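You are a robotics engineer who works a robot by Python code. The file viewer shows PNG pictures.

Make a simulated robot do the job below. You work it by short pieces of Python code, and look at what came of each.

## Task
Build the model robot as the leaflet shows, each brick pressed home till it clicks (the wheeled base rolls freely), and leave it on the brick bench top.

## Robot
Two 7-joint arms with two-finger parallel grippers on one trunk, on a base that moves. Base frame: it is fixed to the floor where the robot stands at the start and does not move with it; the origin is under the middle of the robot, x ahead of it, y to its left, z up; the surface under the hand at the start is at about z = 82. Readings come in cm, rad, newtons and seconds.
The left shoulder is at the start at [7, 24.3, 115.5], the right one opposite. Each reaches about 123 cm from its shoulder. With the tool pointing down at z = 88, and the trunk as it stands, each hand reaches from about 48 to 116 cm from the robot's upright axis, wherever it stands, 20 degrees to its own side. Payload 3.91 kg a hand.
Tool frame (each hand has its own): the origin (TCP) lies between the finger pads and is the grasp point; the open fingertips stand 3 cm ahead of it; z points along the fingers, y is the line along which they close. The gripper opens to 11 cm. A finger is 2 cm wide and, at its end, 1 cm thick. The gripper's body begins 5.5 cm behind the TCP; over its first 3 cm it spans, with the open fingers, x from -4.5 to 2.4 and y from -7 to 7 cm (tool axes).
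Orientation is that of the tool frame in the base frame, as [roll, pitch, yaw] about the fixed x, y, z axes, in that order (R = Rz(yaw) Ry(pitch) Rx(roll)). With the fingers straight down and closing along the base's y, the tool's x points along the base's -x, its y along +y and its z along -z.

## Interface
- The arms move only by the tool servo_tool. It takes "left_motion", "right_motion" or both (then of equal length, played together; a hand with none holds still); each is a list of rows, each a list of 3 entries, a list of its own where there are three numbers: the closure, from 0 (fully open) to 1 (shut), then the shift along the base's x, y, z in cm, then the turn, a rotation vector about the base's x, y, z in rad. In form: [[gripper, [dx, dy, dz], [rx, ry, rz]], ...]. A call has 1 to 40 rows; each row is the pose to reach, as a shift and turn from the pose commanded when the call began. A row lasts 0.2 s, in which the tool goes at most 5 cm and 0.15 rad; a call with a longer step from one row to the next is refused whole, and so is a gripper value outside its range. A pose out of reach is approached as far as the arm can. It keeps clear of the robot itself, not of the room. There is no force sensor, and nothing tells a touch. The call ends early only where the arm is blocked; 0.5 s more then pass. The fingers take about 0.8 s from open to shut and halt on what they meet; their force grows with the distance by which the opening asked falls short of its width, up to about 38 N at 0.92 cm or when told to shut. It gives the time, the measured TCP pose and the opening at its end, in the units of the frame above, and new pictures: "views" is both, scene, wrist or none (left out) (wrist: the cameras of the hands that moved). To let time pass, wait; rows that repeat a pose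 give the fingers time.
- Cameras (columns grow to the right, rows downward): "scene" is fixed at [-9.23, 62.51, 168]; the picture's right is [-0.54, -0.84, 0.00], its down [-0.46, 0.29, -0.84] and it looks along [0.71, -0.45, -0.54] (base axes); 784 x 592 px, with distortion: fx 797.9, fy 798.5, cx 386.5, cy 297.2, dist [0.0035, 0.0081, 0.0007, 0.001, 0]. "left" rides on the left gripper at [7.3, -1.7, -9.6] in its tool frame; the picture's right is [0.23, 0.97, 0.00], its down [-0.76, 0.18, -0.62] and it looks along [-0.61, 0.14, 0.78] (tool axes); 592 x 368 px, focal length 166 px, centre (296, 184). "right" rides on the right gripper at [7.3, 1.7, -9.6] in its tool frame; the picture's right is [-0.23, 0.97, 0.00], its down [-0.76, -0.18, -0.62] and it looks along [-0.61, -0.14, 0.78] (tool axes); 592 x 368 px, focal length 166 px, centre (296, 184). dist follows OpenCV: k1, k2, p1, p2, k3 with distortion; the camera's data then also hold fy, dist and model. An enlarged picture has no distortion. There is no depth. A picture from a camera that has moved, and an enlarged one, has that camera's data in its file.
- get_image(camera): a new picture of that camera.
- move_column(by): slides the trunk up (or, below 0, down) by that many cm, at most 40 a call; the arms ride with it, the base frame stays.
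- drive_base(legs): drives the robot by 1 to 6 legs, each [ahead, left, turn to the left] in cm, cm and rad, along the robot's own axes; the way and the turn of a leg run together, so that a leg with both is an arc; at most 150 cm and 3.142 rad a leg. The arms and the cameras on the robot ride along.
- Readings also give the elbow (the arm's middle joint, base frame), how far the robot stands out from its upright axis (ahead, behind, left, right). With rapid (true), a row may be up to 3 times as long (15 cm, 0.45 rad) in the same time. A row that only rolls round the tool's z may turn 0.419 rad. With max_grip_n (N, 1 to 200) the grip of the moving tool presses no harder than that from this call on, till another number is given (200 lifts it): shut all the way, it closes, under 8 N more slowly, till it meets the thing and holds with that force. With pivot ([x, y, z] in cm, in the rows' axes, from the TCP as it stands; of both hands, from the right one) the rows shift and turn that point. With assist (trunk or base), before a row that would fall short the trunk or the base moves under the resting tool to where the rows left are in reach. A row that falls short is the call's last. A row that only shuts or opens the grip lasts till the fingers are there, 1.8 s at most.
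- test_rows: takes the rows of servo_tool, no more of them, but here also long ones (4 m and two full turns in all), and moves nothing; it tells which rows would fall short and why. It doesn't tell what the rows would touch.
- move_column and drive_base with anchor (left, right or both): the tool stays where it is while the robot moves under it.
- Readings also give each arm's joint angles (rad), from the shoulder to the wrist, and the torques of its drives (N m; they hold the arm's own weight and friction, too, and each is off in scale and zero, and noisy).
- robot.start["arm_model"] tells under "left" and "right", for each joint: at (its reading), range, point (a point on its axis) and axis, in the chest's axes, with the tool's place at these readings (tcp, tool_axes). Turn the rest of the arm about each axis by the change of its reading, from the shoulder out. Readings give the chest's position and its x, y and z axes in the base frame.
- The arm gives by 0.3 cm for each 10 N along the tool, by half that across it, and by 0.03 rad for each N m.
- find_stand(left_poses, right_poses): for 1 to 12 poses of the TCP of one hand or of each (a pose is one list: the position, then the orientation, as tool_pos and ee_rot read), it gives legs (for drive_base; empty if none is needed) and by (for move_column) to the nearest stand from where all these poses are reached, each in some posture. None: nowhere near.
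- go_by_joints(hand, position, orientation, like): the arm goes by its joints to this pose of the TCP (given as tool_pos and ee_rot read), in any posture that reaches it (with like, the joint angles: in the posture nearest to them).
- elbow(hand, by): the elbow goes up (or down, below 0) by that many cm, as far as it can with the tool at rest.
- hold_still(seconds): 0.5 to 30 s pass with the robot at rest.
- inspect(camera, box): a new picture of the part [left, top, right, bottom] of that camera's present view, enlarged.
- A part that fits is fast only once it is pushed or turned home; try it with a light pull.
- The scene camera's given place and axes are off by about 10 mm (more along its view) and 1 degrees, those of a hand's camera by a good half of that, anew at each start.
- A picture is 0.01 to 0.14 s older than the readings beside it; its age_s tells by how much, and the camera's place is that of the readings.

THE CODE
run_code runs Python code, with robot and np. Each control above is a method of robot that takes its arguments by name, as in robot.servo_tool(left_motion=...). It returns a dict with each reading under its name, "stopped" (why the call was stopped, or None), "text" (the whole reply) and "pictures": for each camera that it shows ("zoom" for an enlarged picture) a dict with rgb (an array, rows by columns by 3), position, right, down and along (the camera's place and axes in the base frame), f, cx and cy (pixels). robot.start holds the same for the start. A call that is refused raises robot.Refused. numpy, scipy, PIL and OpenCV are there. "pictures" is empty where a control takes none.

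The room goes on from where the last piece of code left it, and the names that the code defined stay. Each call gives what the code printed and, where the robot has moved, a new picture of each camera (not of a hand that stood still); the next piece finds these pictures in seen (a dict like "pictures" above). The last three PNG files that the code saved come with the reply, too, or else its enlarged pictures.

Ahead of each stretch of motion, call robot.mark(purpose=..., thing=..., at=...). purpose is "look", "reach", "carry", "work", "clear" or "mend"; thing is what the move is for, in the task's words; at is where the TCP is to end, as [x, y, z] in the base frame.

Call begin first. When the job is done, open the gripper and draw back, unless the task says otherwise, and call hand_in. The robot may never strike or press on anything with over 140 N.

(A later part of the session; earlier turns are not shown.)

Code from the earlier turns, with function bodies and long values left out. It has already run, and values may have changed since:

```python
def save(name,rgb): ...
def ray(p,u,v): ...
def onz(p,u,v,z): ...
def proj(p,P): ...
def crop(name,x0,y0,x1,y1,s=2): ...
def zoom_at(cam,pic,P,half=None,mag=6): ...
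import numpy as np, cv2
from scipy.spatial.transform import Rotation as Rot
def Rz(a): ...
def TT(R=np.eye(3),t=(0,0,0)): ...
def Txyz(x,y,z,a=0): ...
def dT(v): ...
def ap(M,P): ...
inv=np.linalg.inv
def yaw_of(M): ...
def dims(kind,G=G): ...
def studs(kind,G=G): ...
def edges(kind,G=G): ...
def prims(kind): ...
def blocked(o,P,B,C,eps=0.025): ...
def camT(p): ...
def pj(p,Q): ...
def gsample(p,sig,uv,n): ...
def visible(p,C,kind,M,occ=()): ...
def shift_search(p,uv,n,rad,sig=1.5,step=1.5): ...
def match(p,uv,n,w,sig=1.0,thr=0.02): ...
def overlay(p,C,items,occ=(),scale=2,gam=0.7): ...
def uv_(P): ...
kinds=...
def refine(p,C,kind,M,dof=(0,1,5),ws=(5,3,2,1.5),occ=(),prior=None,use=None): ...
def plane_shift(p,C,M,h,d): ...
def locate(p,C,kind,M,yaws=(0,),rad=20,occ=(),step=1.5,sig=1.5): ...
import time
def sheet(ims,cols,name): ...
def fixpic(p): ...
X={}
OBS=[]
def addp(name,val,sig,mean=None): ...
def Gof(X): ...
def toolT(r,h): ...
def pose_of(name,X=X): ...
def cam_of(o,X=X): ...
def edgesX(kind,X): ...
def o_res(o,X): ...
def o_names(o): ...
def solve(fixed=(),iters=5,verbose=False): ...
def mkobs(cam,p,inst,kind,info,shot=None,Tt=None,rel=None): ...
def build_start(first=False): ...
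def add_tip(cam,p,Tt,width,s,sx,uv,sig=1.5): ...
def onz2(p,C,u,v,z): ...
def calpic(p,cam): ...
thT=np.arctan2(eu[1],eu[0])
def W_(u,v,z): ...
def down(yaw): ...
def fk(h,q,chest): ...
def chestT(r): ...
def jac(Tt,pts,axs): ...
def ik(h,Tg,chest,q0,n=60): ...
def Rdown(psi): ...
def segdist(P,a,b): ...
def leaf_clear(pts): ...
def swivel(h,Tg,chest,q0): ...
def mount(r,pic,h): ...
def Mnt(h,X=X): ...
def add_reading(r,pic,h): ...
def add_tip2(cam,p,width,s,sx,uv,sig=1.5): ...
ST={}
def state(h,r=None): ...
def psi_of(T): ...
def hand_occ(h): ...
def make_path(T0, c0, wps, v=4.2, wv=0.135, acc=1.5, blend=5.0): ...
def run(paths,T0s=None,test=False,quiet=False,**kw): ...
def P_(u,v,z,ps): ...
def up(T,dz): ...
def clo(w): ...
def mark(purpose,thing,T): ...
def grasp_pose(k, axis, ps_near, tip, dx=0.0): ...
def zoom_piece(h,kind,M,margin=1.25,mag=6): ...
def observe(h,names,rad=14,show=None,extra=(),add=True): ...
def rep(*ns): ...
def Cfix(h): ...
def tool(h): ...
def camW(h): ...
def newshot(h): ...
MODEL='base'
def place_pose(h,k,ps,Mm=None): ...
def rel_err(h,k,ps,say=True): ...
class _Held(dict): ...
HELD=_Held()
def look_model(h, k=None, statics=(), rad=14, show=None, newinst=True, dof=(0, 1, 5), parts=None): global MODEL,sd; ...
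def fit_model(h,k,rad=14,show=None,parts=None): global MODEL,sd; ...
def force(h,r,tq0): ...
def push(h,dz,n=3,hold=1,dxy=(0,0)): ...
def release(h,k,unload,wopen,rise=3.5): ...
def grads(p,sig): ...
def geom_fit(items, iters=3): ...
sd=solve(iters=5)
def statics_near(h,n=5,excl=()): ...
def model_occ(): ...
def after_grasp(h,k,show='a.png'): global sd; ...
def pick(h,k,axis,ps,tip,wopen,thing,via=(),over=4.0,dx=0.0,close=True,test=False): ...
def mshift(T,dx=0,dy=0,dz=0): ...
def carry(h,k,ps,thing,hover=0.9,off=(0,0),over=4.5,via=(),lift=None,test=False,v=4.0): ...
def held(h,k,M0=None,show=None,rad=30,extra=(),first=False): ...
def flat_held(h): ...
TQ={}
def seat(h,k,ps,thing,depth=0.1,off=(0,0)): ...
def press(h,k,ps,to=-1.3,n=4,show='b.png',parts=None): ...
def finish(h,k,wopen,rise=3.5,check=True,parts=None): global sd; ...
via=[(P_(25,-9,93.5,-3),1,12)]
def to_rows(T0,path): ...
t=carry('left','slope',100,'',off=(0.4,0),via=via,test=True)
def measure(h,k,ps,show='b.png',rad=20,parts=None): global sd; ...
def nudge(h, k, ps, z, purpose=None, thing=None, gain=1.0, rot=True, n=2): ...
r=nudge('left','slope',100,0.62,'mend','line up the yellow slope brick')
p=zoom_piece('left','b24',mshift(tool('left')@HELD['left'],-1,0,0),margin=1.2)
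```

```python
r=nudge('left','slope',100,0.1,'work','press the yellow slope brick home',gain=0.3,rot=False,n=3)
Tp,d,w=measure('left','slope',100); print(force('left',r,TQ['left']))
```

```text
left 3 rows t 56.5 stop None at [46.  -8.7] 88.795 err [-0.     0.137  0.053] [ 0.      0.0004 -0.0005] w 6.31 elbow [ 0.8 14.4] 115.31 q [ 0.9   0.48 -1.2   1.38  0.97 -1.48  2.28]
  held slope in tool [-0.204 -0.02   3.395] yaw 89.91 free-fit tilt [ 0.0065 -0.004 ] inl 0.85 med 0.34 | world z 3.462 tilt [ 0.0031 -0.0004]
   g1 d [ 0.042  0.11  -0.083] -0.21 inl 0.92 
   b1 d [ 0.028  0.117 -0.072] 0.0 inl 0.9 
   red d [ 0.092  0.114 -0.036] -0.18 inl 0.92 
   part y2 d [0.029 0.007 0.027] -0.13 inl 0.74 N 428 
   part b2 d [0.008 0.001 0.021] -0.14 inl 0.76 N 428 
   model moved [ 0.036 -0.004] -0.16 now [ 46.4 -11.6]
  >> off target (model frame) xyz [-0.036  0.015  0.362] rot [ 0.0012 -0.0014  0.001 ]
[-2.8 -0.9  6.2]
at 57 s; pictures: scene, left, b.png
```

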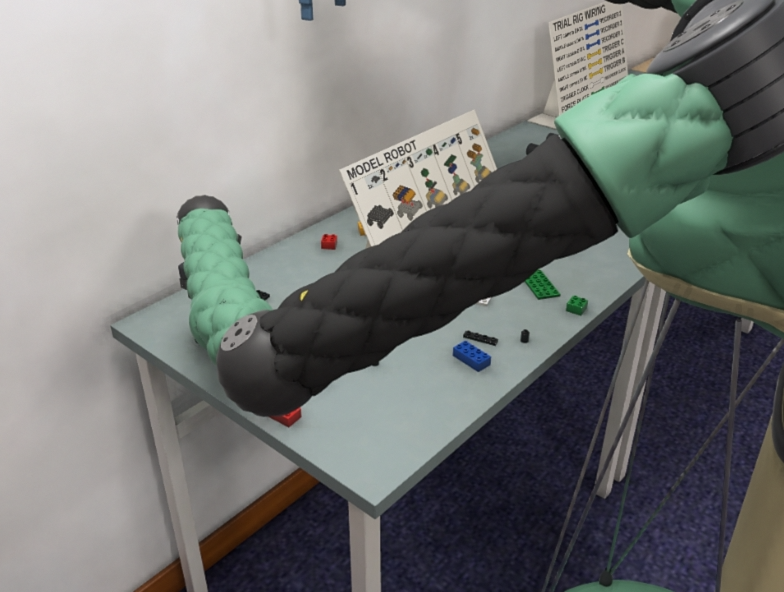

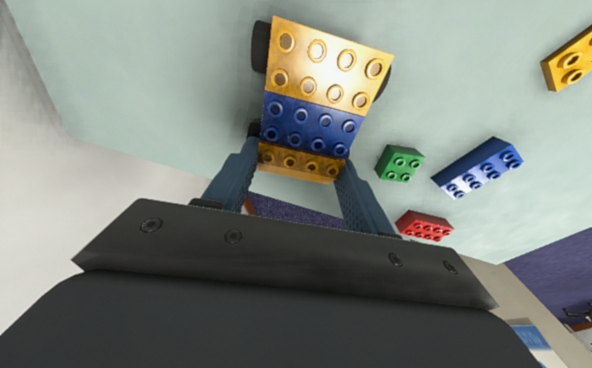

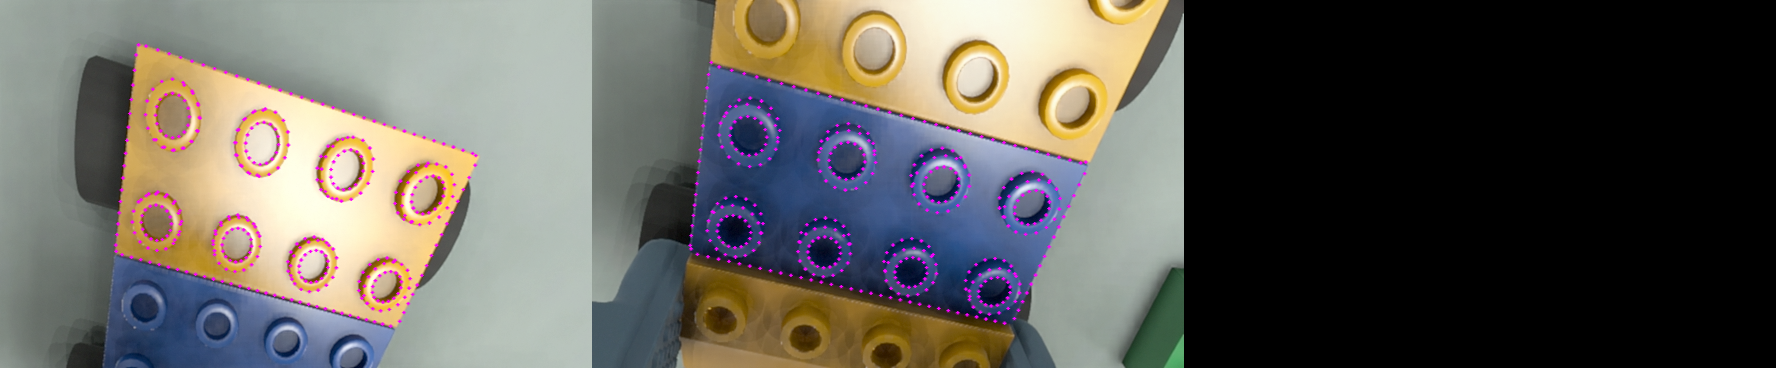

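```python
d=press('left','slope',100,to=-1.25)
```

```text
left 4 rows t 57.9 stop None at [45.9 -8.8] 88.534 err [ 0.048 -0.009  0.968] [-0.0006 -0.0022  0.0003] w 6.31 elbow [ 1.  14.4] 115.37 q [ 0.9   0.48 -1.21  1.36  0.98 -1.46  2.28]
  held slope in tool [-0.222 -0.015  3.405] yaw 89.94 free-fit tilt [ 0.0008 -0.0056] inl 0.88 med 0.32 | world z 3.186 tilt [-0.0005 -0.0001]
   g1 d [ 0.038 -0.004 -0.025] -0.09 inl 0.91 
   b1 d [ 0.029 -0.007 -0.037] 0.1 inl 0.91 
   red d [ 0.051 -0.014 -0.022] 0.01 inl 0.94 
   part y2 d [-0.019 -0.007  0.033] 0.01 inl 0.74 N 428 
   part b2 d [-0.035 -0.004  0.021] 0.02 inl 0.81 N 430 
   model moved [-0.035 -0.005] -0.01 now [ 46.4 -11.7]
  >> off target (model frame) xyz [ 0.01   0.01  -0.006] rot [-0.0002  0.0003  0.0005]
force [-8.5 -4.2 26.8]
at 58 s; pictures: scene, left, b.png
```

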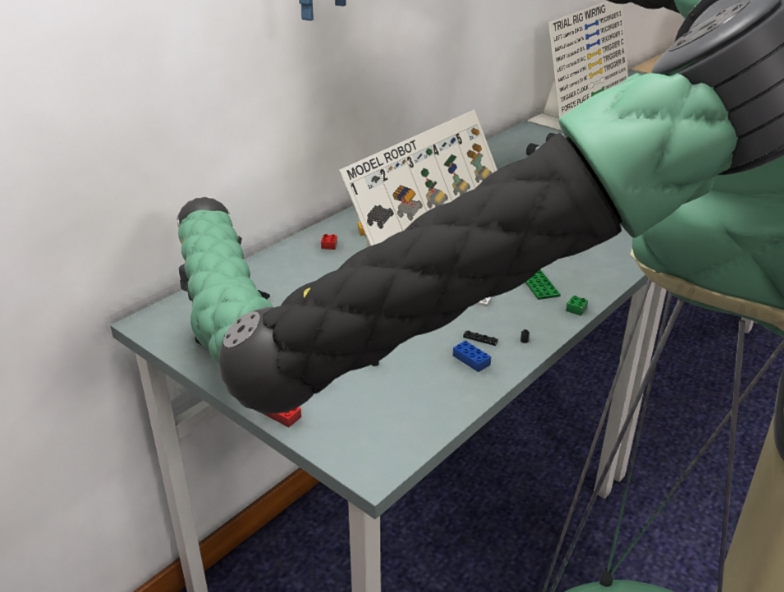

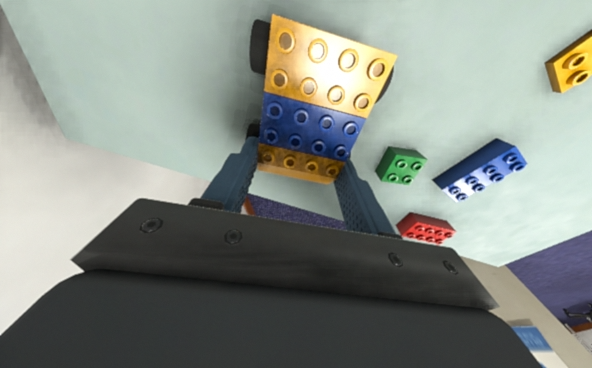

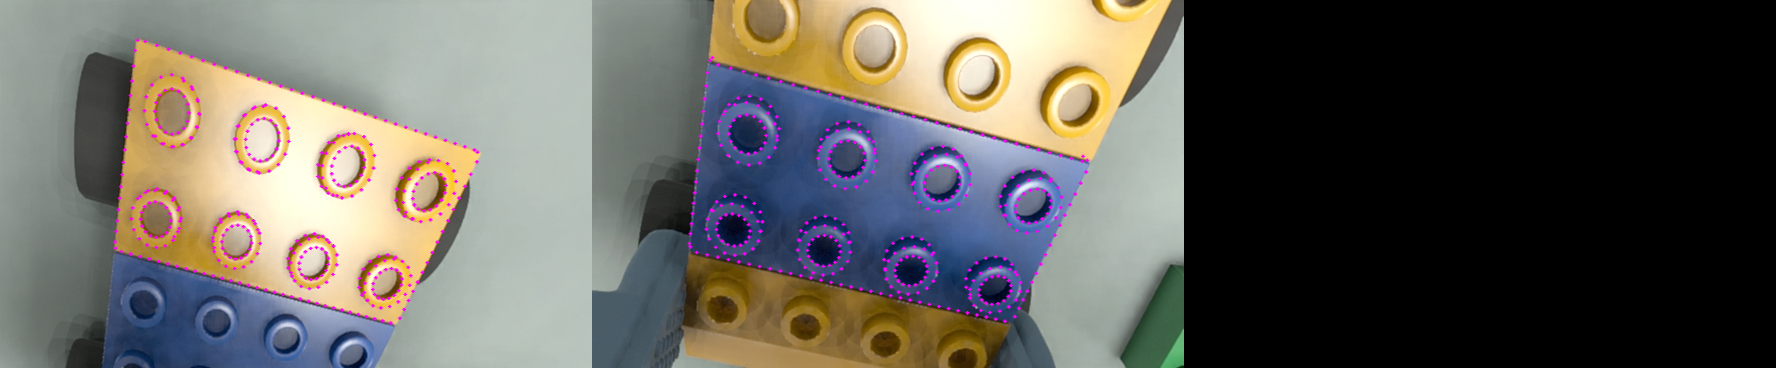

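```python
r=finish('left','slope',8.2)
r=pick('left','g1',0,104,0.7,5.2,'green 2x2 brick (step 3)',over=4.5)
print(np.degrees(psi_of(tool('left'))-thT))
M=after_grasp('left','g1')
```

```text
left 8 rows t 60.2 stop None at [46.  -8.6] 91.99 err [-0.003  0.137 -1.313] [ 0.0004  0.0009 -0.0004] w 8.17 elbow [ 1.  15.2] 116.91 q [ 0.93  0.5  -1.2   1.42  1.   -1.51  2.31]
   g1 d [ 0.008  0.119 -0.091] -0.12 inl 0.9 
   yp d [ 0.013  0.134 -0.078] -0.0 inl 0.97 
   b1 d [ 0.011  0.122 -0.089] 0.0 inl 0.9 
   red d [-0.011  0.124 -0.115] 0.03 inl 0.9 
   part y2 d [0.092 0.002 0.04 ] -0.1 inl 0.77 N 435 
   part b2 d [ 0.065 -0.007  0.076] 0.08 inl 0.78 N 430 
   part slope d [ 0.062 -0.003  0.07 ] 0.04 inl 0.9 N 230 
   model moved [0.092 0.005] -0.01 now [ 46.4 -11.6]
left 10 rows t 62.8 stop None at [ 35.4 -10.3] 85.587 err [-0.131  0.216 -0.055] [-0.0015  0.0037 -0.0027] w 3.04 elbow [-5.8 18.2] 112.61 q [ 0.78  0.59 -1.22  1.61  0.92 -1.46  2.49]
103.7280674080224
   yp d [-0.001  0.189 -0.041] 0.08 inl 0.94 
   b1 d [-0.01   0.168 -0.051] 0.01 inl 0.92 
  held g1 in tool [ 0.056 -0.019  3.675] yaw -90.12 free-fit tilt [-0.007   0.0009] inl 0.78 med 0.29 | world z 0.023 tilt [0. 0.]
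at 63 s; pictures: scene, left, b.png, a.png
```

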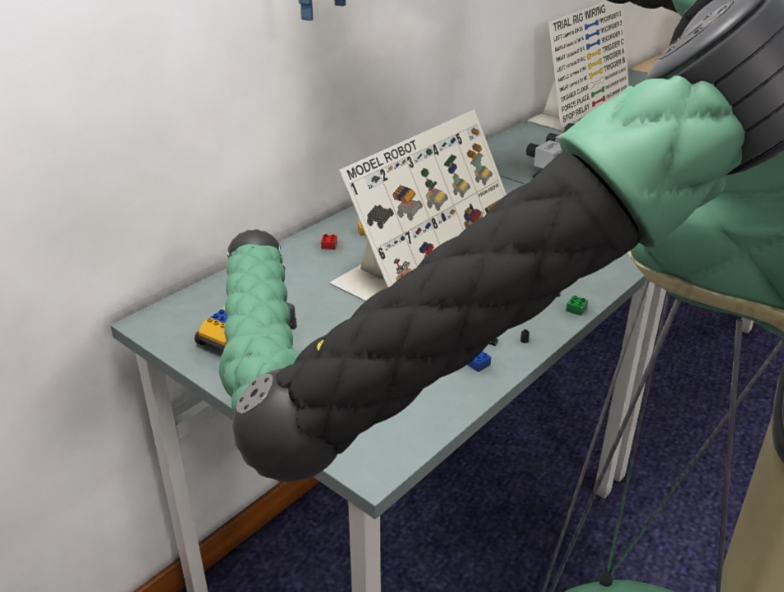

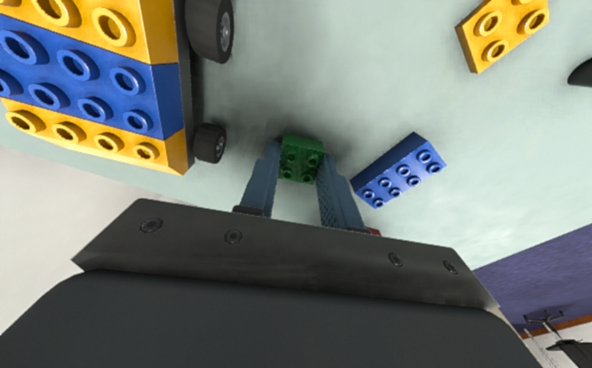

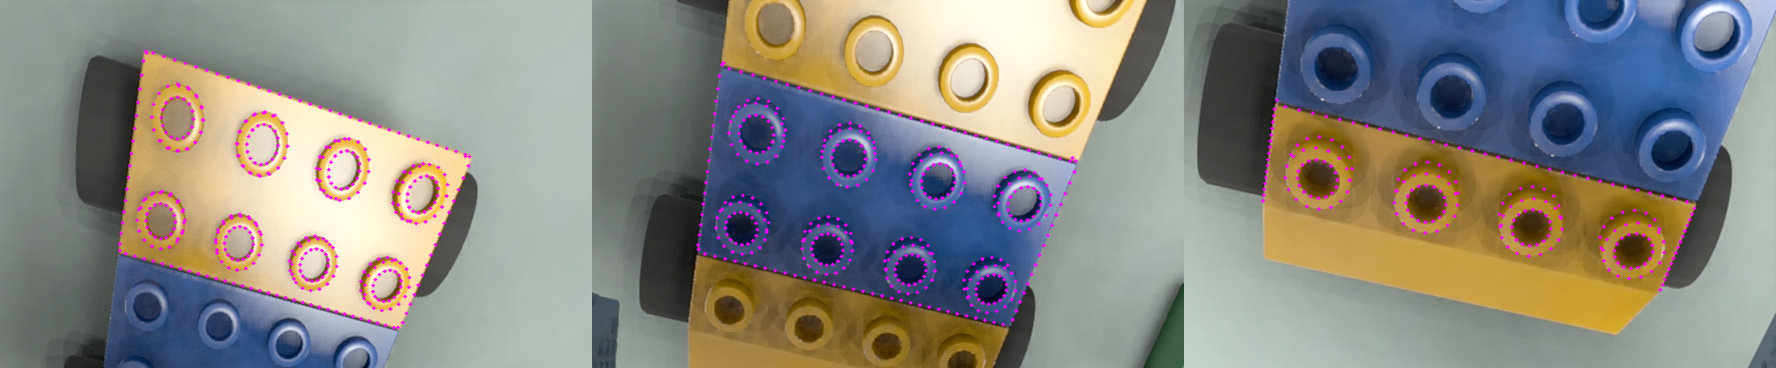

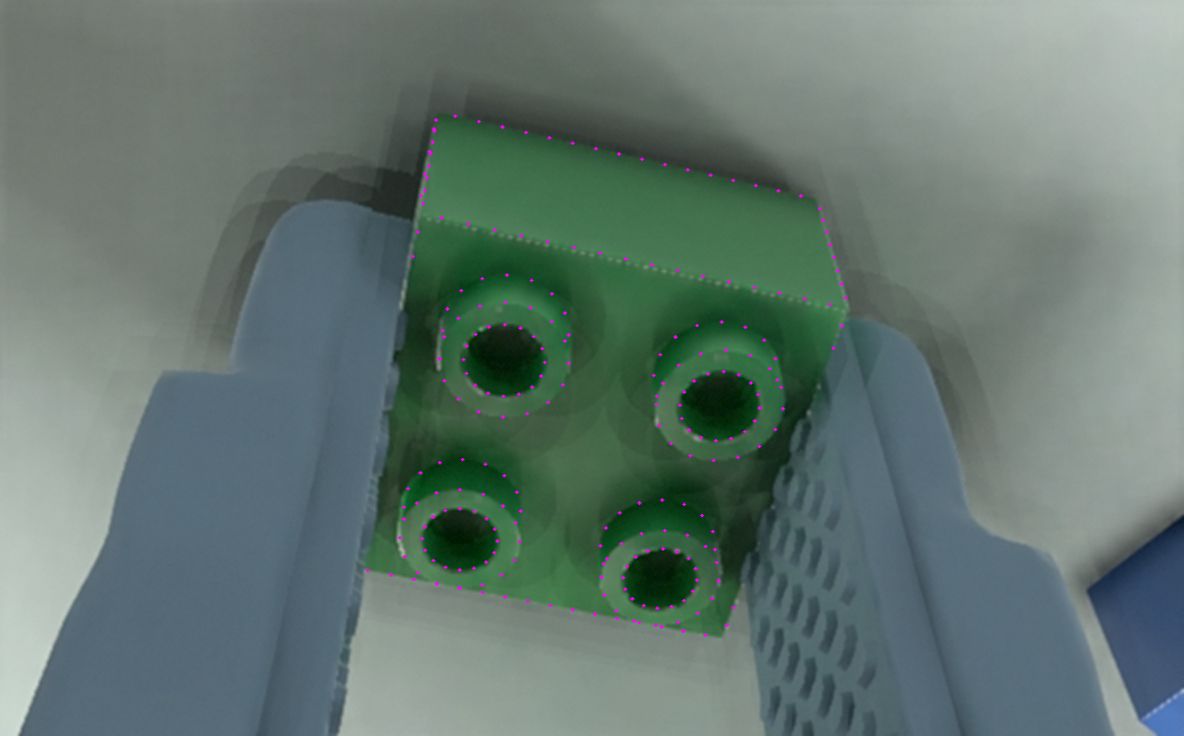

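```python
r=carry('left','g1',100,'green 2x2 brick onto the model',hover=0.8,over=3.2)
ST['left']['cmd_z']=None
Tp,d,w=measure('left','g1',100)
```

```text
left 9 rows t 65.1 stop None at [ 46.7 -13.2] 91.666 err [ 0.051 -0.111  0.101] [0.0022 0.0001 0.0032] w 3.04 elbow [ 3.1 12.4] 115.7 q [ 0.92  0.44 -1.2   1.4   0.98 -1.52  2.34]
  held g1 in tool [ 0.084 -0.028  3.626] yaw -90.13 free-fit tilt [-0.0067 -0.0007] inl 0.8 med 0.33 | world z 6.091 tilt [ 0.0001 -0.0022]
   yp d [-0.05   0.013  0.109] 0.04 inl 0.93 
   b1 d [-0.03   0.002  0.126] -0.01 inl 0.91 
   red d [-0.071  0.015  0.089] -0.12 inl 0.97 
   c1 d [-0.112 -0.014  0.068] 0.0 inl 0.81 
   part y2 d [-0.023 -0.02   0.07 ] 0.06 inl 0.87 N 327 
   part slope d [-0.007 -0.005  0.004] 0.06 inl 0.87 N 119 
   model moved [-0.015 -0.008] 0.05 now [ 46.4 -11.6]
  >> off target (model frame) xyz [-0.152 -0.054  0.86 ] rot [-0.0013 -0.0018  0.0029]
at 65 s; pictures: scene, left, b.png
```

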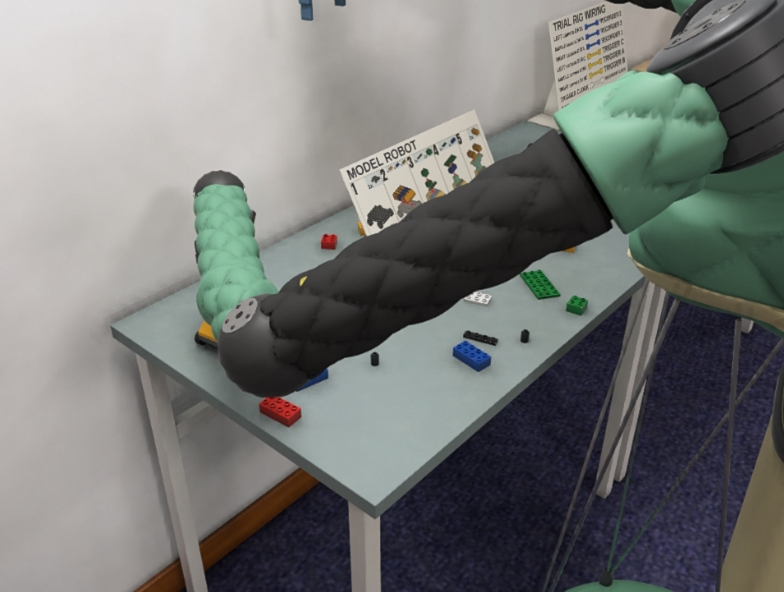

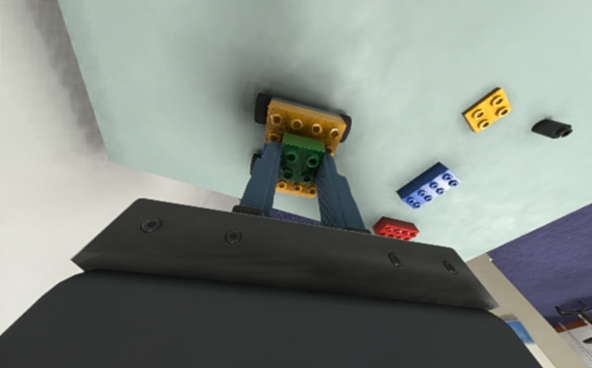

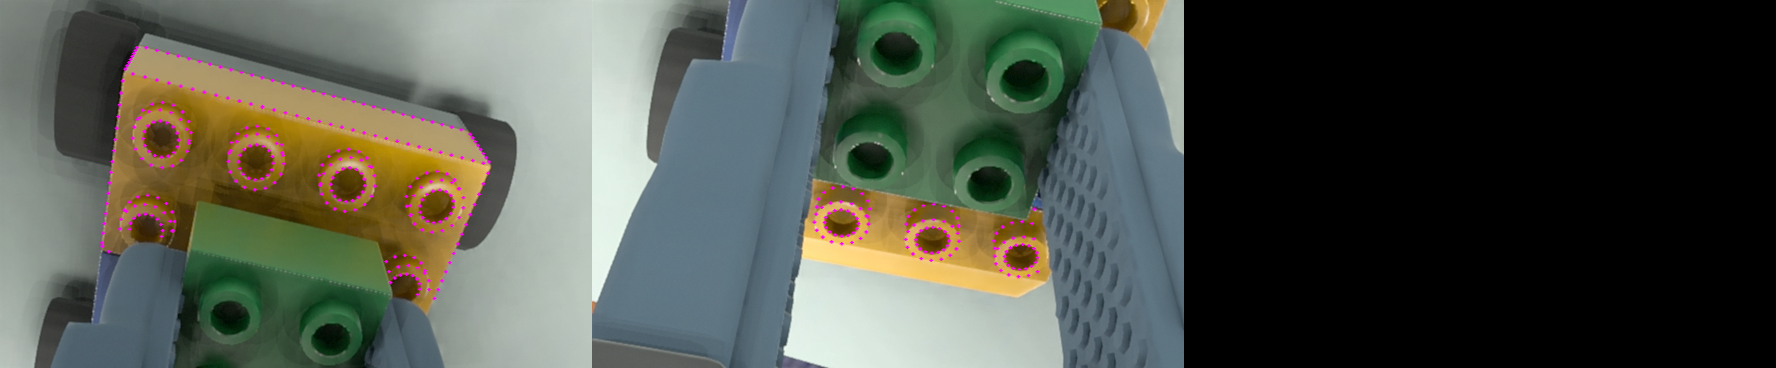

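```python
def held(h,k,M0=None,show=None,rad=30,extra=(),free=False):
    kd=kinds[k]; C=camW(h); T=tool(h); rn=kd=='rnd'
    M0=T@HELD[h] if M0 is None else M0
    p=zoom_piece(h,kd,M0,margin=1.3); occ=[hand_occ(h)]+list(extra)
    M=locate(p,C,kd,M0,rad=rad,step=1.5,occ=occ)
    M,info=refine(p,C,kd,M,dof=(0,1) if rn else (0,1,5),ws=(5,4,3,2),occ=occ)
    M4,i4=refine(p,C,kd,M,dof=(0,1,2) if rn else (0,1,2,5),ws=(5,4,3,2),occ=occ)
    M6,i6=refine(p,C,kd,M4,dof=range(5) if rn else range(6),ws=(4,3,2,1.5),occ=occ)
    dt=(inv(M)@M6)[:2,2]; dz=(inv(M)@M4)[2,3]
    if np.abs(dt).max()>0.02 and i6['med']<0.8*i4['med']: M,info=M6,i6; print('  TILTED IN HAND',dt.round(3))
    elif abs(dz-0.04)>(0.11 if not rn else 0.3) or free: M,info=M4,i4; print('  HEIGHT IN HAND CHANGED',round(dz,3))
    Hh=inv(T)@M; HELD[h]=Hh
    print('  held',k,'in tool',Hh[:3,3].round(3),'yaw',np.degrees(yaw_of(Hh)).round(2),'free dz',round(dz,3),'tilt',dt.round(4),'inl',round(info['inl'],2),'med',round(info['med'],2),'| world z',(M[2,3]-X['zt'][0]).round(3),'tilt',M[:2,2].round(4))
    if show: save(show,overlay(p,C,[(kd,M)],occ=occ))
    return M
Hh=HELD['left']; cpos=(Mnt('left')@dT(X['left']))[:3,3]; top=ap(Hh,np.array([[0,0,1.9]]))[0]; dv=top-cpos; Hh[:3,3]+=dv*(3.698-Hh[2,3])/dv[2]; HELD['left']=Hh
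M=held('left','g1',rad=6); rel_err('left','g1',100)
TQ['left']=np.array(ST['left']['r']['left_joint torques'])
r=nudge('left','g1',100,0.6,'work','press the green 2x2 brick home')
Tp,d,w=measure('left','g1',100)
```

```text
held g1 in tool [ 0.043 -0.016  3.698] yaw -90.09 free dz 0.074 tilt [-0.0052  0.0003] inl 0.73 med 0.4 | world z 5.934 tilt [-0.0004 -0.0022]
  >> off target (model frame) xyz [-0.115 -0.042  0.794] rot [-0.0013 -0.0018  0.0022]
left 2 rows t 65.6 stop None at [ 46.7 -13.2] 91.46 err [ 0.054 -0.047  0.075] [-0.0001  0.0014  0.0041] w 3.04 elbow [ 3.  12.6] 115.63 q [ 0.92  0.44 -1.2   1.4   0.98 -1.52  2.34]
  held g1 in tool [ 0.041 -0.016  3.698] yaw -90.08 free dz 0.082 tilt [-0.0051 -0.0008] inl 0.73 med 0.42 | world z 5.815 tilt [ 0.0011 -0.0021]
   yp d [ 0.032 -0.124  0.095] 0.14 inl 0.94 
   b1 d [ 0.032 -0.138  0.106] 0.08 inl 0.89 
   red d [-0.008 -0.135  0.086] -0.03 inl 0.98 
   c1 d [-0.027 -0.165  0.053] 0.0 inl 0.81 
   part y2 d [-0.013 -0.005  0.054] -0.03 inl 0.87 N 332 
   part slope d [ 0.011  0.005 -0.017] -0.04 inl 0.93 N 115 
   model moved [-0.006  0.001] -0.0 now [ 46.4 -11.6]
  >> off target (model frame) xyz [ 0.048 -0.067  0.599] rot [-0.0005 -0.0019  0.0025]
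at 66 s; pictures: scene, b.png
```

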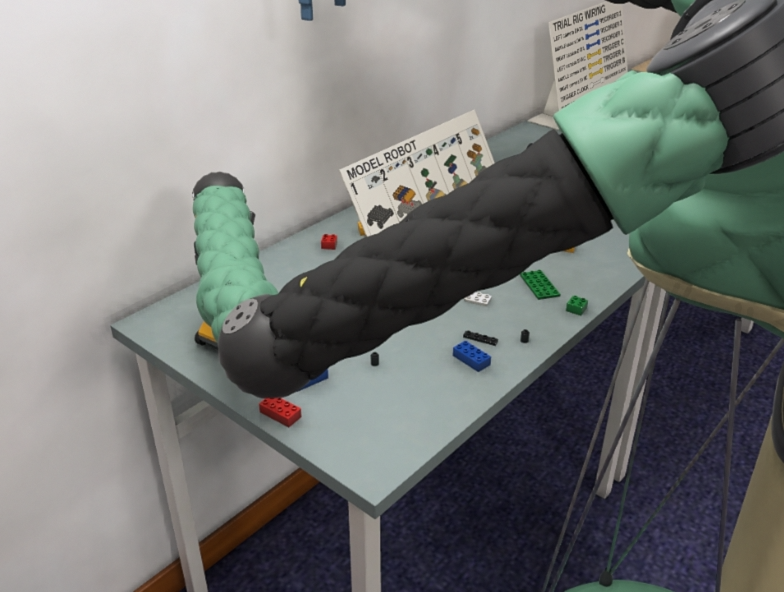

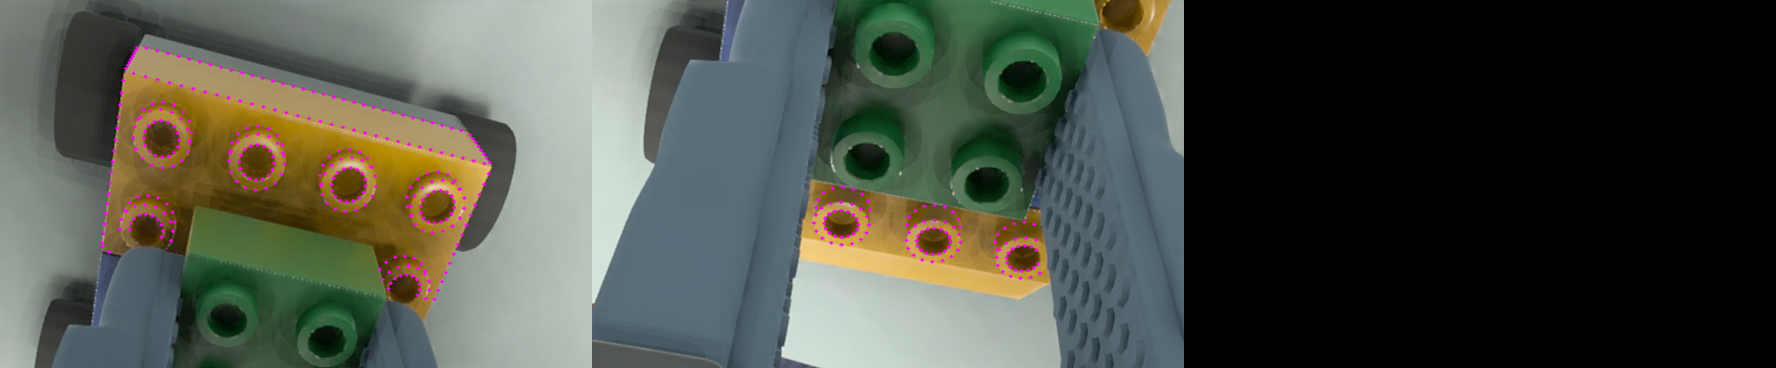

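```python
r=nudge('left','g1',100,0.15,gain=0.7,rot=False,n=3)
Tp,d,w=measure('left','g1',100); print(force('left',r,TQ['left']))
```

```text
left 3 rows t 66.5 stop None at [ 46.6 -13.1] 91.082 err [-0.115 -0.007  0.144] [ 0.0018  0.0009 -0.0007] w 3.04 elbow [ 2.9 12.6] 115.73 q [ 0.92  0.44 -1.2   1.4   0.98 -1.52  2.34]
  held g1 in tool [ 0.041 -0.017  3.702] yaw -90.1 free dz 0.064 tilt [-0.0048  0.0012] inl 0.75 med 0.41 | world z 5.433 tilt [ 0.0013 -0.0037]
   yp d [-0.075  0.027 -0.008] 0.1 inl 0.93 
   b1 d [-0.046  0.016  0.037] 0.11 inl 0.9 
   red d [-0.117  0.034  0.002] -0.08 inl 0.98 
   c1 d [-0.151 -0.015 -0.06 ] -0.0 inl 0.78 
   part y2 d [-0.013  0.01   0.052] 0.07 inl 0.87 N 325 
   part slope d [ 0.009  0.03  -0.017] 0.04 inl 0.87 N 135 
   model moved [-0.005  0.021] 0.1 now [ 46.4 -11.6]
  >> off target (model frame) xyz [0.019 0.005 0.294] rot [-0.0006 -0.0018  0.0004]
[2.8 2.  1.9]
at 66 s; pictures: scene, left, b.png
```

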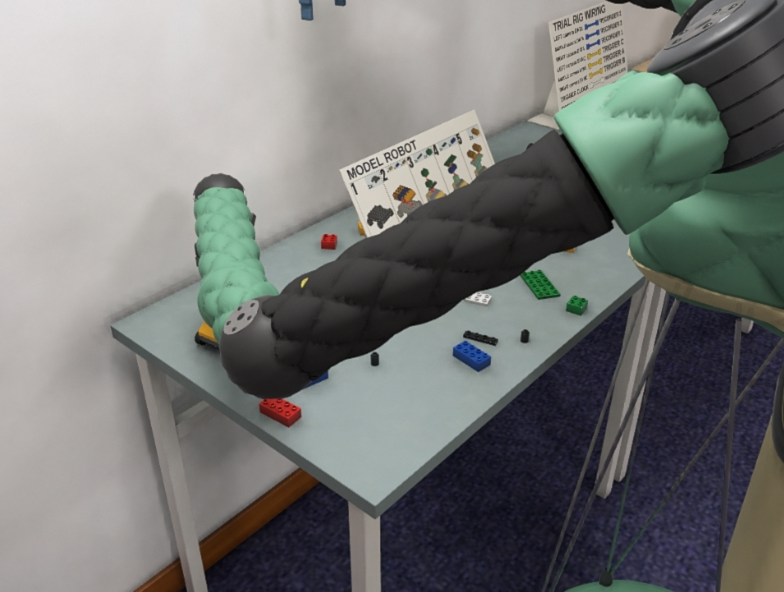

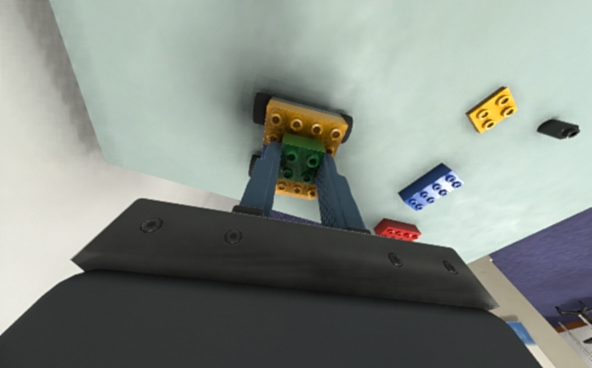

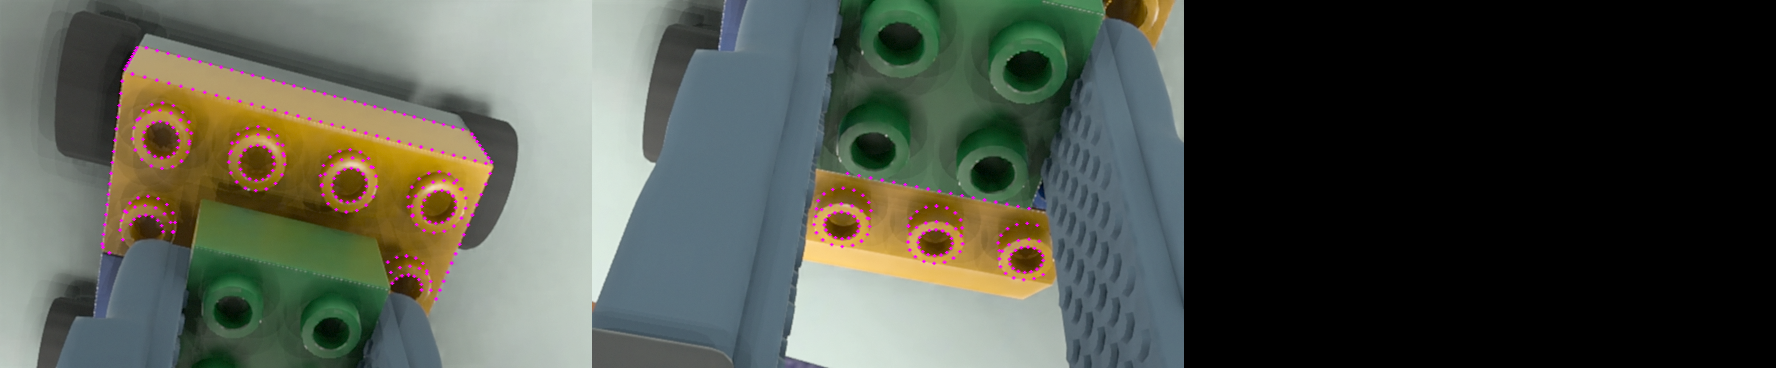

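```python
d=press('left','g1',100,to=-0.6,n=3)
```

```text
left 3 rows t 67.5 stop None at [ 46.7 -13.2] 90.769 err [ 0.063 -0.069  0.432] [-0.0009 -0.0014 -0.0012] w 3.04 elbow [ 3.1 12.2] 115.33 q [ 0.91  0.43 -1.2   1.39  0.98 -1.51  2.33]
  held g1 in tool [ 0.041 -0.016  3.7  ] yaw -90.1 free dz 0.071 tilt [-0.004  -0.0028] inl 0.74 med 0.41 | world z 5.117 tilt [-0.0012 -0.001 ]
   yp d [ 0.048 -0.033 -0.014] -0.0 inl 0.95 
   b1 d [ 0.062 -0.032 -0.006] -0.03 inl 0.87 
   c1 d [-0.008 -0.054 -0.062] 0.0 inl 0.78 
   part y2 d [-0.036 -0.009  0.048] -0.0 inl 0.86 N 314 
   part slope d [-0.025 -0.001 -0.004] 0.0 inl 0.91 N 137 
   model moved [-0.033 -0.004] -0.0 now [ 46.4 -11.6]
  >> off target (model frame) xyz [ 0.019 -0.    -0.035] rot [ 0.0001 -0.0004 -0.0002]
force [-5.8 -3.1 14.1]
at 68 s; pictures: scene, left, b.png
```

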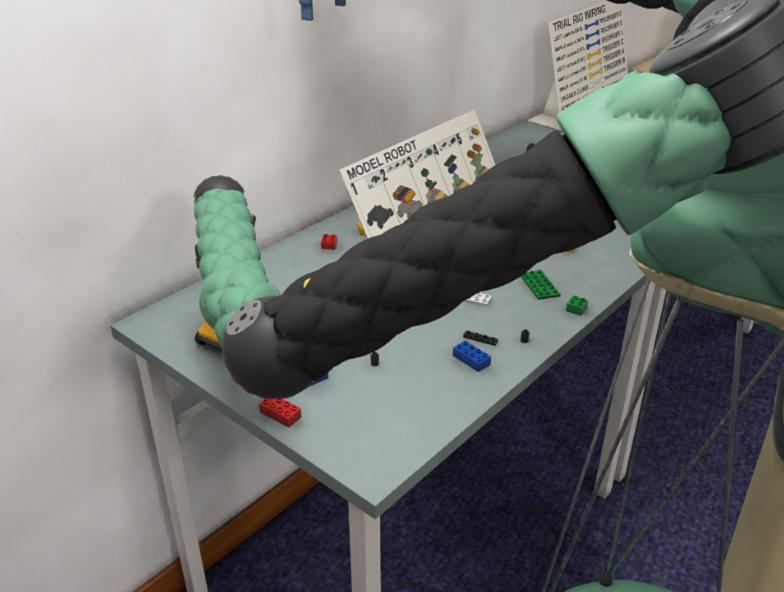

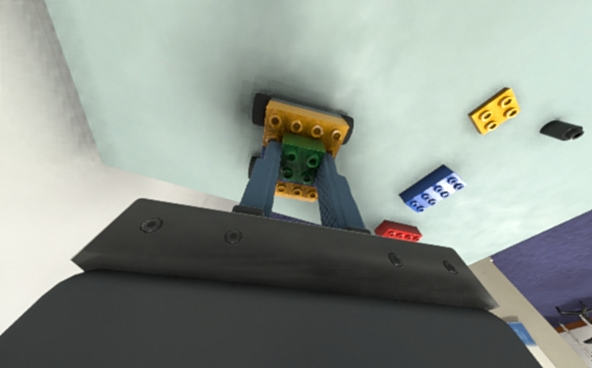

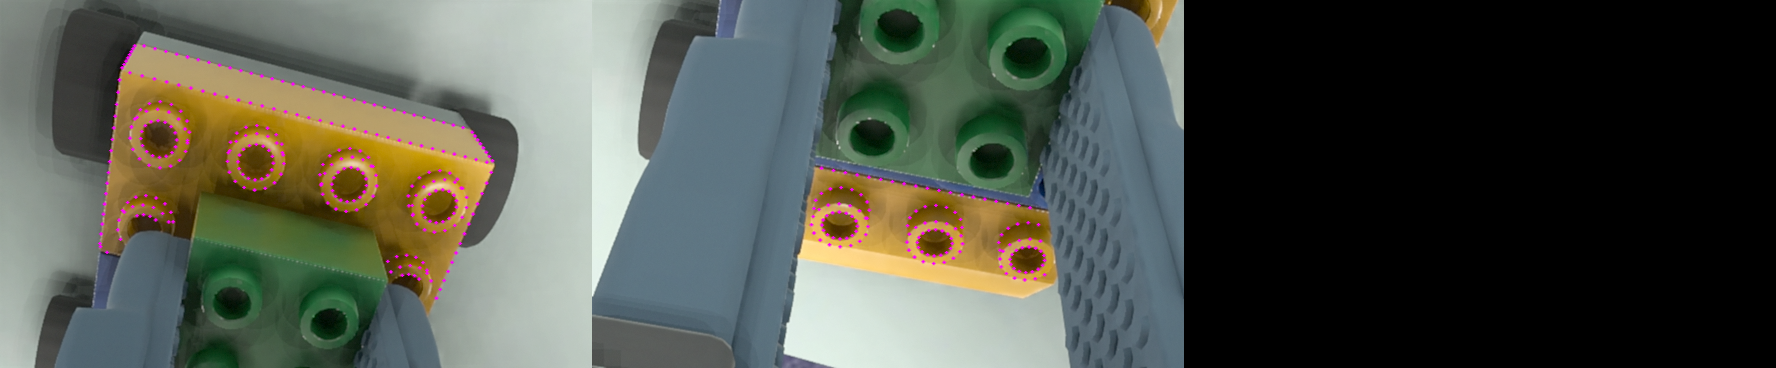

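```python
r=finish('left','g1',5.2)
Mm=pose_of(MODEL); box=ap(Mm,np.array([[x,y,z] for x in(-4.8,4.8) for y in(-4.8,4.8) for z in(3,18)]))
Cm=Mnt('left')@dT(X['left']); pic=ST['left']['pic']; res=[]
Bh=[((-1.2,2.6,-5.5),(1.2,4.4,3.05)),((-1.2,-4.4,-5.5),(1.2,-2.6,3.05)),((-4.5,-7,-16),(2.6,7,-5.4))]
for u in(25,32,39,46):
  for v in(12,16):
    for z in(98,103,108,113):
      for ps in(-30,-15,0,15,30):
        T=P_(u,v,z,ps); Q=ap(inv(T@Cm),box); q=pj(pic,Q)
        ok=(Q[:,2]>2)&(q[:,0]>0)&(q[:,0]<592)&(q[:,1]>0)&~blocked(Cm[:3,3],ap(inv(T),box),Bh,[])
        if ok.all(): res.append((z,v,u,ps))
print(sorted(res)[:20])
via=[(P_(28,-52,120,-30),clo(7),12)]
pick('right','g2',0,-81,0.7,5.4,'',via=via,test=True)
print(np.degrees(psi_of(grasp_pose('g2',0,-81,.7))-thT))
```

```text
left 8 rows t 69.7 stop None at [ 46.5 -13. ] 94.396 err [-0.157  0.088 -0.426] [ 0.0009  0.0019 -0.0003] w 5.25 elbow [ 3.2 13.2] 116.77 q [ 0.94  0.45 -1.19  1.44  1.   -1.56  2.35]
   yp d [-0.131  0.049  0.12 ] 0.01 inl 0.94 
   b1 d [-0.095  0.044  0.156] -0.05 inl 0.9 
   red d [-0.188  0.067  0.09 ] -0.05 inl 0.94 
   c1 d [-0.212  0.011  0.067] 0.0 inl 0.86 
   part y2 d [ 0.042 -0.009  0.074] -0.03 inl 0.87 N 372 
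   part b2 d [ 0.024 -0.012  0.07 ] 0.06 inl 0.82 N 260 
   part slope d [ 0.051 -0.004  0.013] -0.03 inl 0.93 N 214 
   part g1 d [ 0.015 -0.026  0.11 ] 0.03 inl 0.84 N 286 
   model moved [ 0.046 -0.004] 0.0 now [ 46.4 -11.6]
[(113, 12, 32, 15), (113, 12, 39, 0), (113, 12, 46, -15), (113, 12, 46, 0), (113, 16, 39, 0), (113, 16, 46, -15)]
25 rows: every row is in reach
-80.8339681763458
at 70 s; pictures: scene, left, b.png
```

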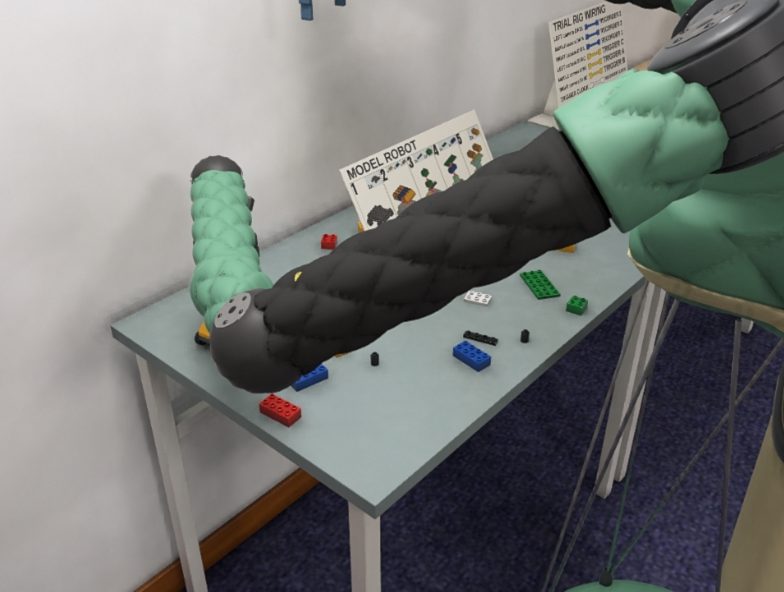

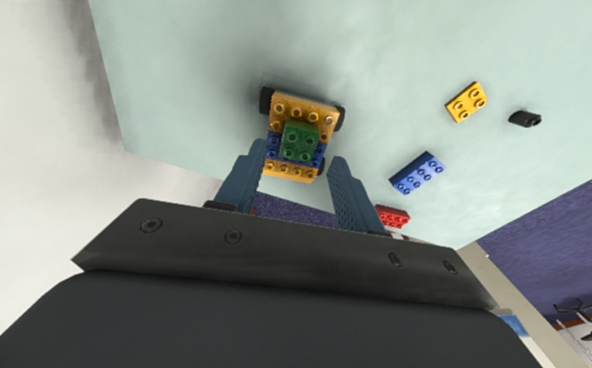

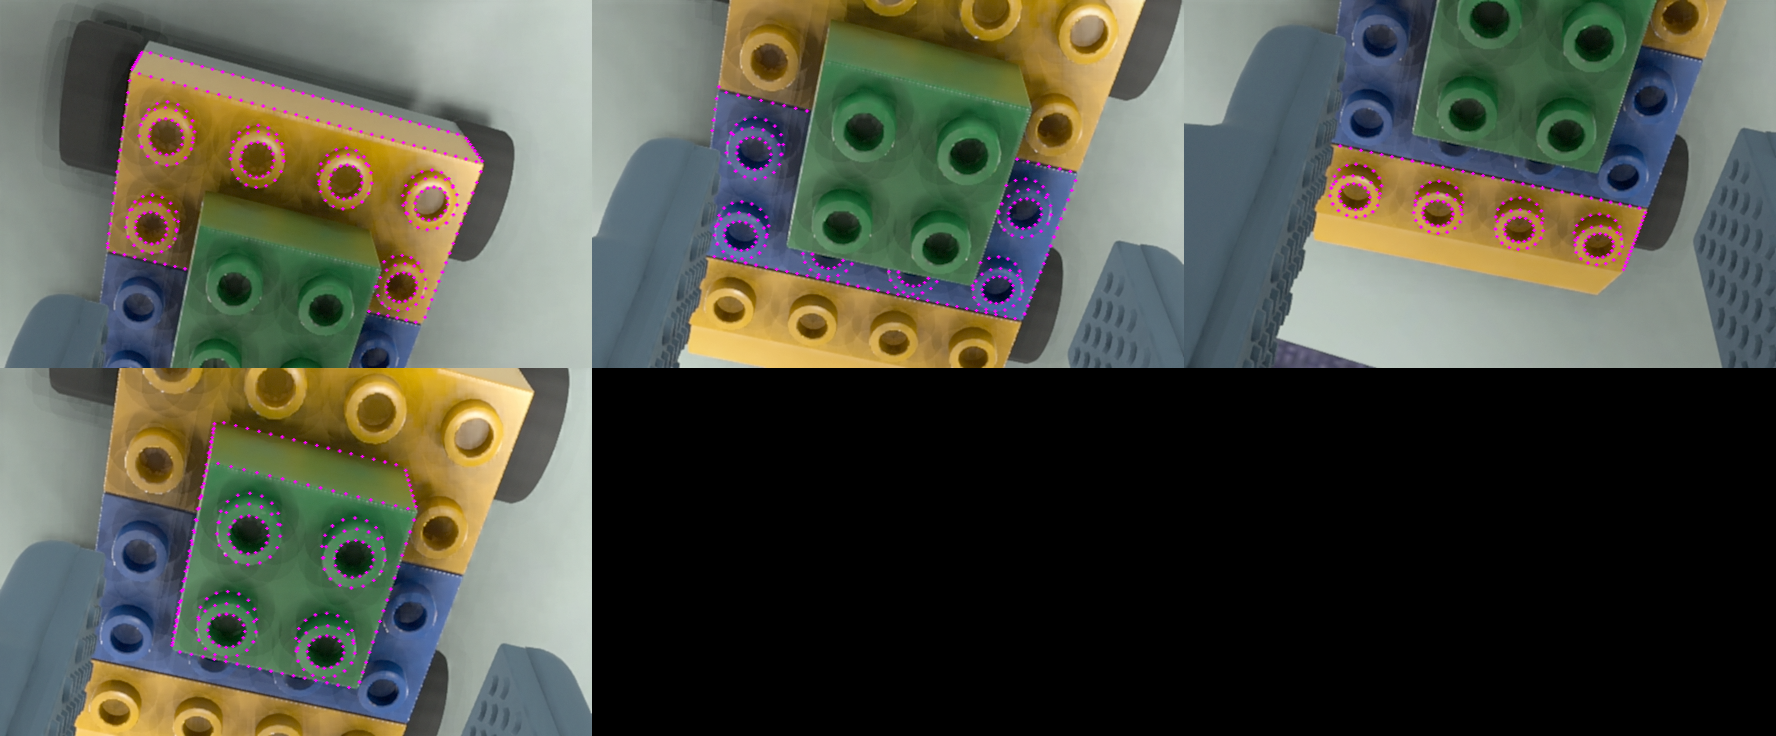

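```python
CI={'scene':0,'left':1,'right':2}
addp('fs',np.zeros(3),.005)
def o_res(o,X):
    if 'fun' in o: return o['fun'](X)
    M=pose_of(o['inst'],X)
    if 'rel' in o: M=M@o['rel']
    Q=ap(inv(cam_of(o,X))@M,edgesX(o['kind'],X)[o['idx']]); Q[:,2]/=1+X['fs'][CI[o['cam']]]
    return ((pj(o['K'],Q)-o['q'])*o['n']).sum(1)
def o_names(o): return o['names'] if 'fun' in o else [o['cam'],o['inst'],'zt','G','fs']+([o['shot']] if o.get('shot') else [])
import copy; Xs=copy.deepcopy(X); t0=time.time()
sd=solve(iters=8); rep('fs','zt','G','left','right','tip','m_left','m_right'); print(time.time()-t0,len(OBS))
sh=np.array([X[n] for n in X if n.startswith('shot')]); print(sh.std(0).round(4),sh.mean(0).round(4))
def tip_pics(h):
    ims=[]; out={}; Cm=Mnt(h)@dT(X[h]); w=ST[h]['w']/2
    for s in(-1,1):
        c=pj(ST[h]['pic'],ap(inv(Cm),np.array([[0,s*w,2.6]])))[0]
        p=fixpic(robot.inspect(camera=h,box=[float(c[0]-49.3),float(c[1]-30.7),float(c[0]+49.3),float(c[1]+30.7)])['pictures']['zoom']); out[s]=p
        im=cv2.resize((255*(p['rgb']/255.)**.6).astype(np.uint8)[:,146:446],None,fx=2.5,fy=2.5,interpolation=cv2.INTER_CUBIC)
        q=pj(p,ap(inv(Cm),np.array([[sx*X['tip'][0],s*(w+X['tip'][1]),3.0] for sx in(1,-1)]))); print(s,q.round(1),'sheet',(((q-[146,0])+.5)*2.5-.5+[750*(s>0),0]).round(0).tolist())
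        for u in q: cv2.circle(im,tuple(int(round(x)) for x in((u-[146,0])+.5)*2.5-.5),2,(255,0,0),-1)
        ims.append(im)
    sheet(ims,2,'a.png'); return out
TPL=tip_pics('left')
```

```text
fs [-0.0001  0.0007 -0.0026] [0.0012 0.0003 0.0007]
zt [81.9544] [0.0445]
G [1.8829 0.6    0.4611 0.2894 0.4198 0.0284 3.1782 0.7629] [0.001  0.0012 0.0002 0.0003 0.0005 0.0004 0.0033 0.0009]
left [-0.1956  0.1895  0.7584  0.0067 -0.0034 -0.0094] [0.0112 0.0249 0.038  0.0004 0.0005 0.0006]
right [ 0.0528  0.0077 -0.4773  0.003   0.008  -0.0029] [0.0361 0.0389 0.0556 0.0014 0.0013 0.0012]
tip [0.9914 0.1121 3.001 ] [0.0094 0.0178 0.02  ]
m_left [ 7.2895 -1.7029 -9.6123 -0.5671 -0.4503  1.2873] [0.0116 0.0099 0.0117 0.0004 0.0004 0.0004]
m_right [ 7.264   1.6496 -9.5927 -0.4791 -0.6052  1.725 ] [0.0241 0.0232 0.0238 0.0013 0.0013 0.0012]
6.128132104873657 222
[0.0747 0.0763 0.0715 0.0008 0.001  0.0008] [ 0.0006  0.0091  0.0003 -0.      0.      0.    ]
-1 [[301.2  99.7]
 [282.8 229.6]] sheet [[389.0, 250.0], [343.0, 575.0]]
1 [[324.8 109.4]
 [274.9 225.4]] sheet [[1198.0, 274.0], [1073.0, 564.0]]
at 70 s; pictures: a.png
```

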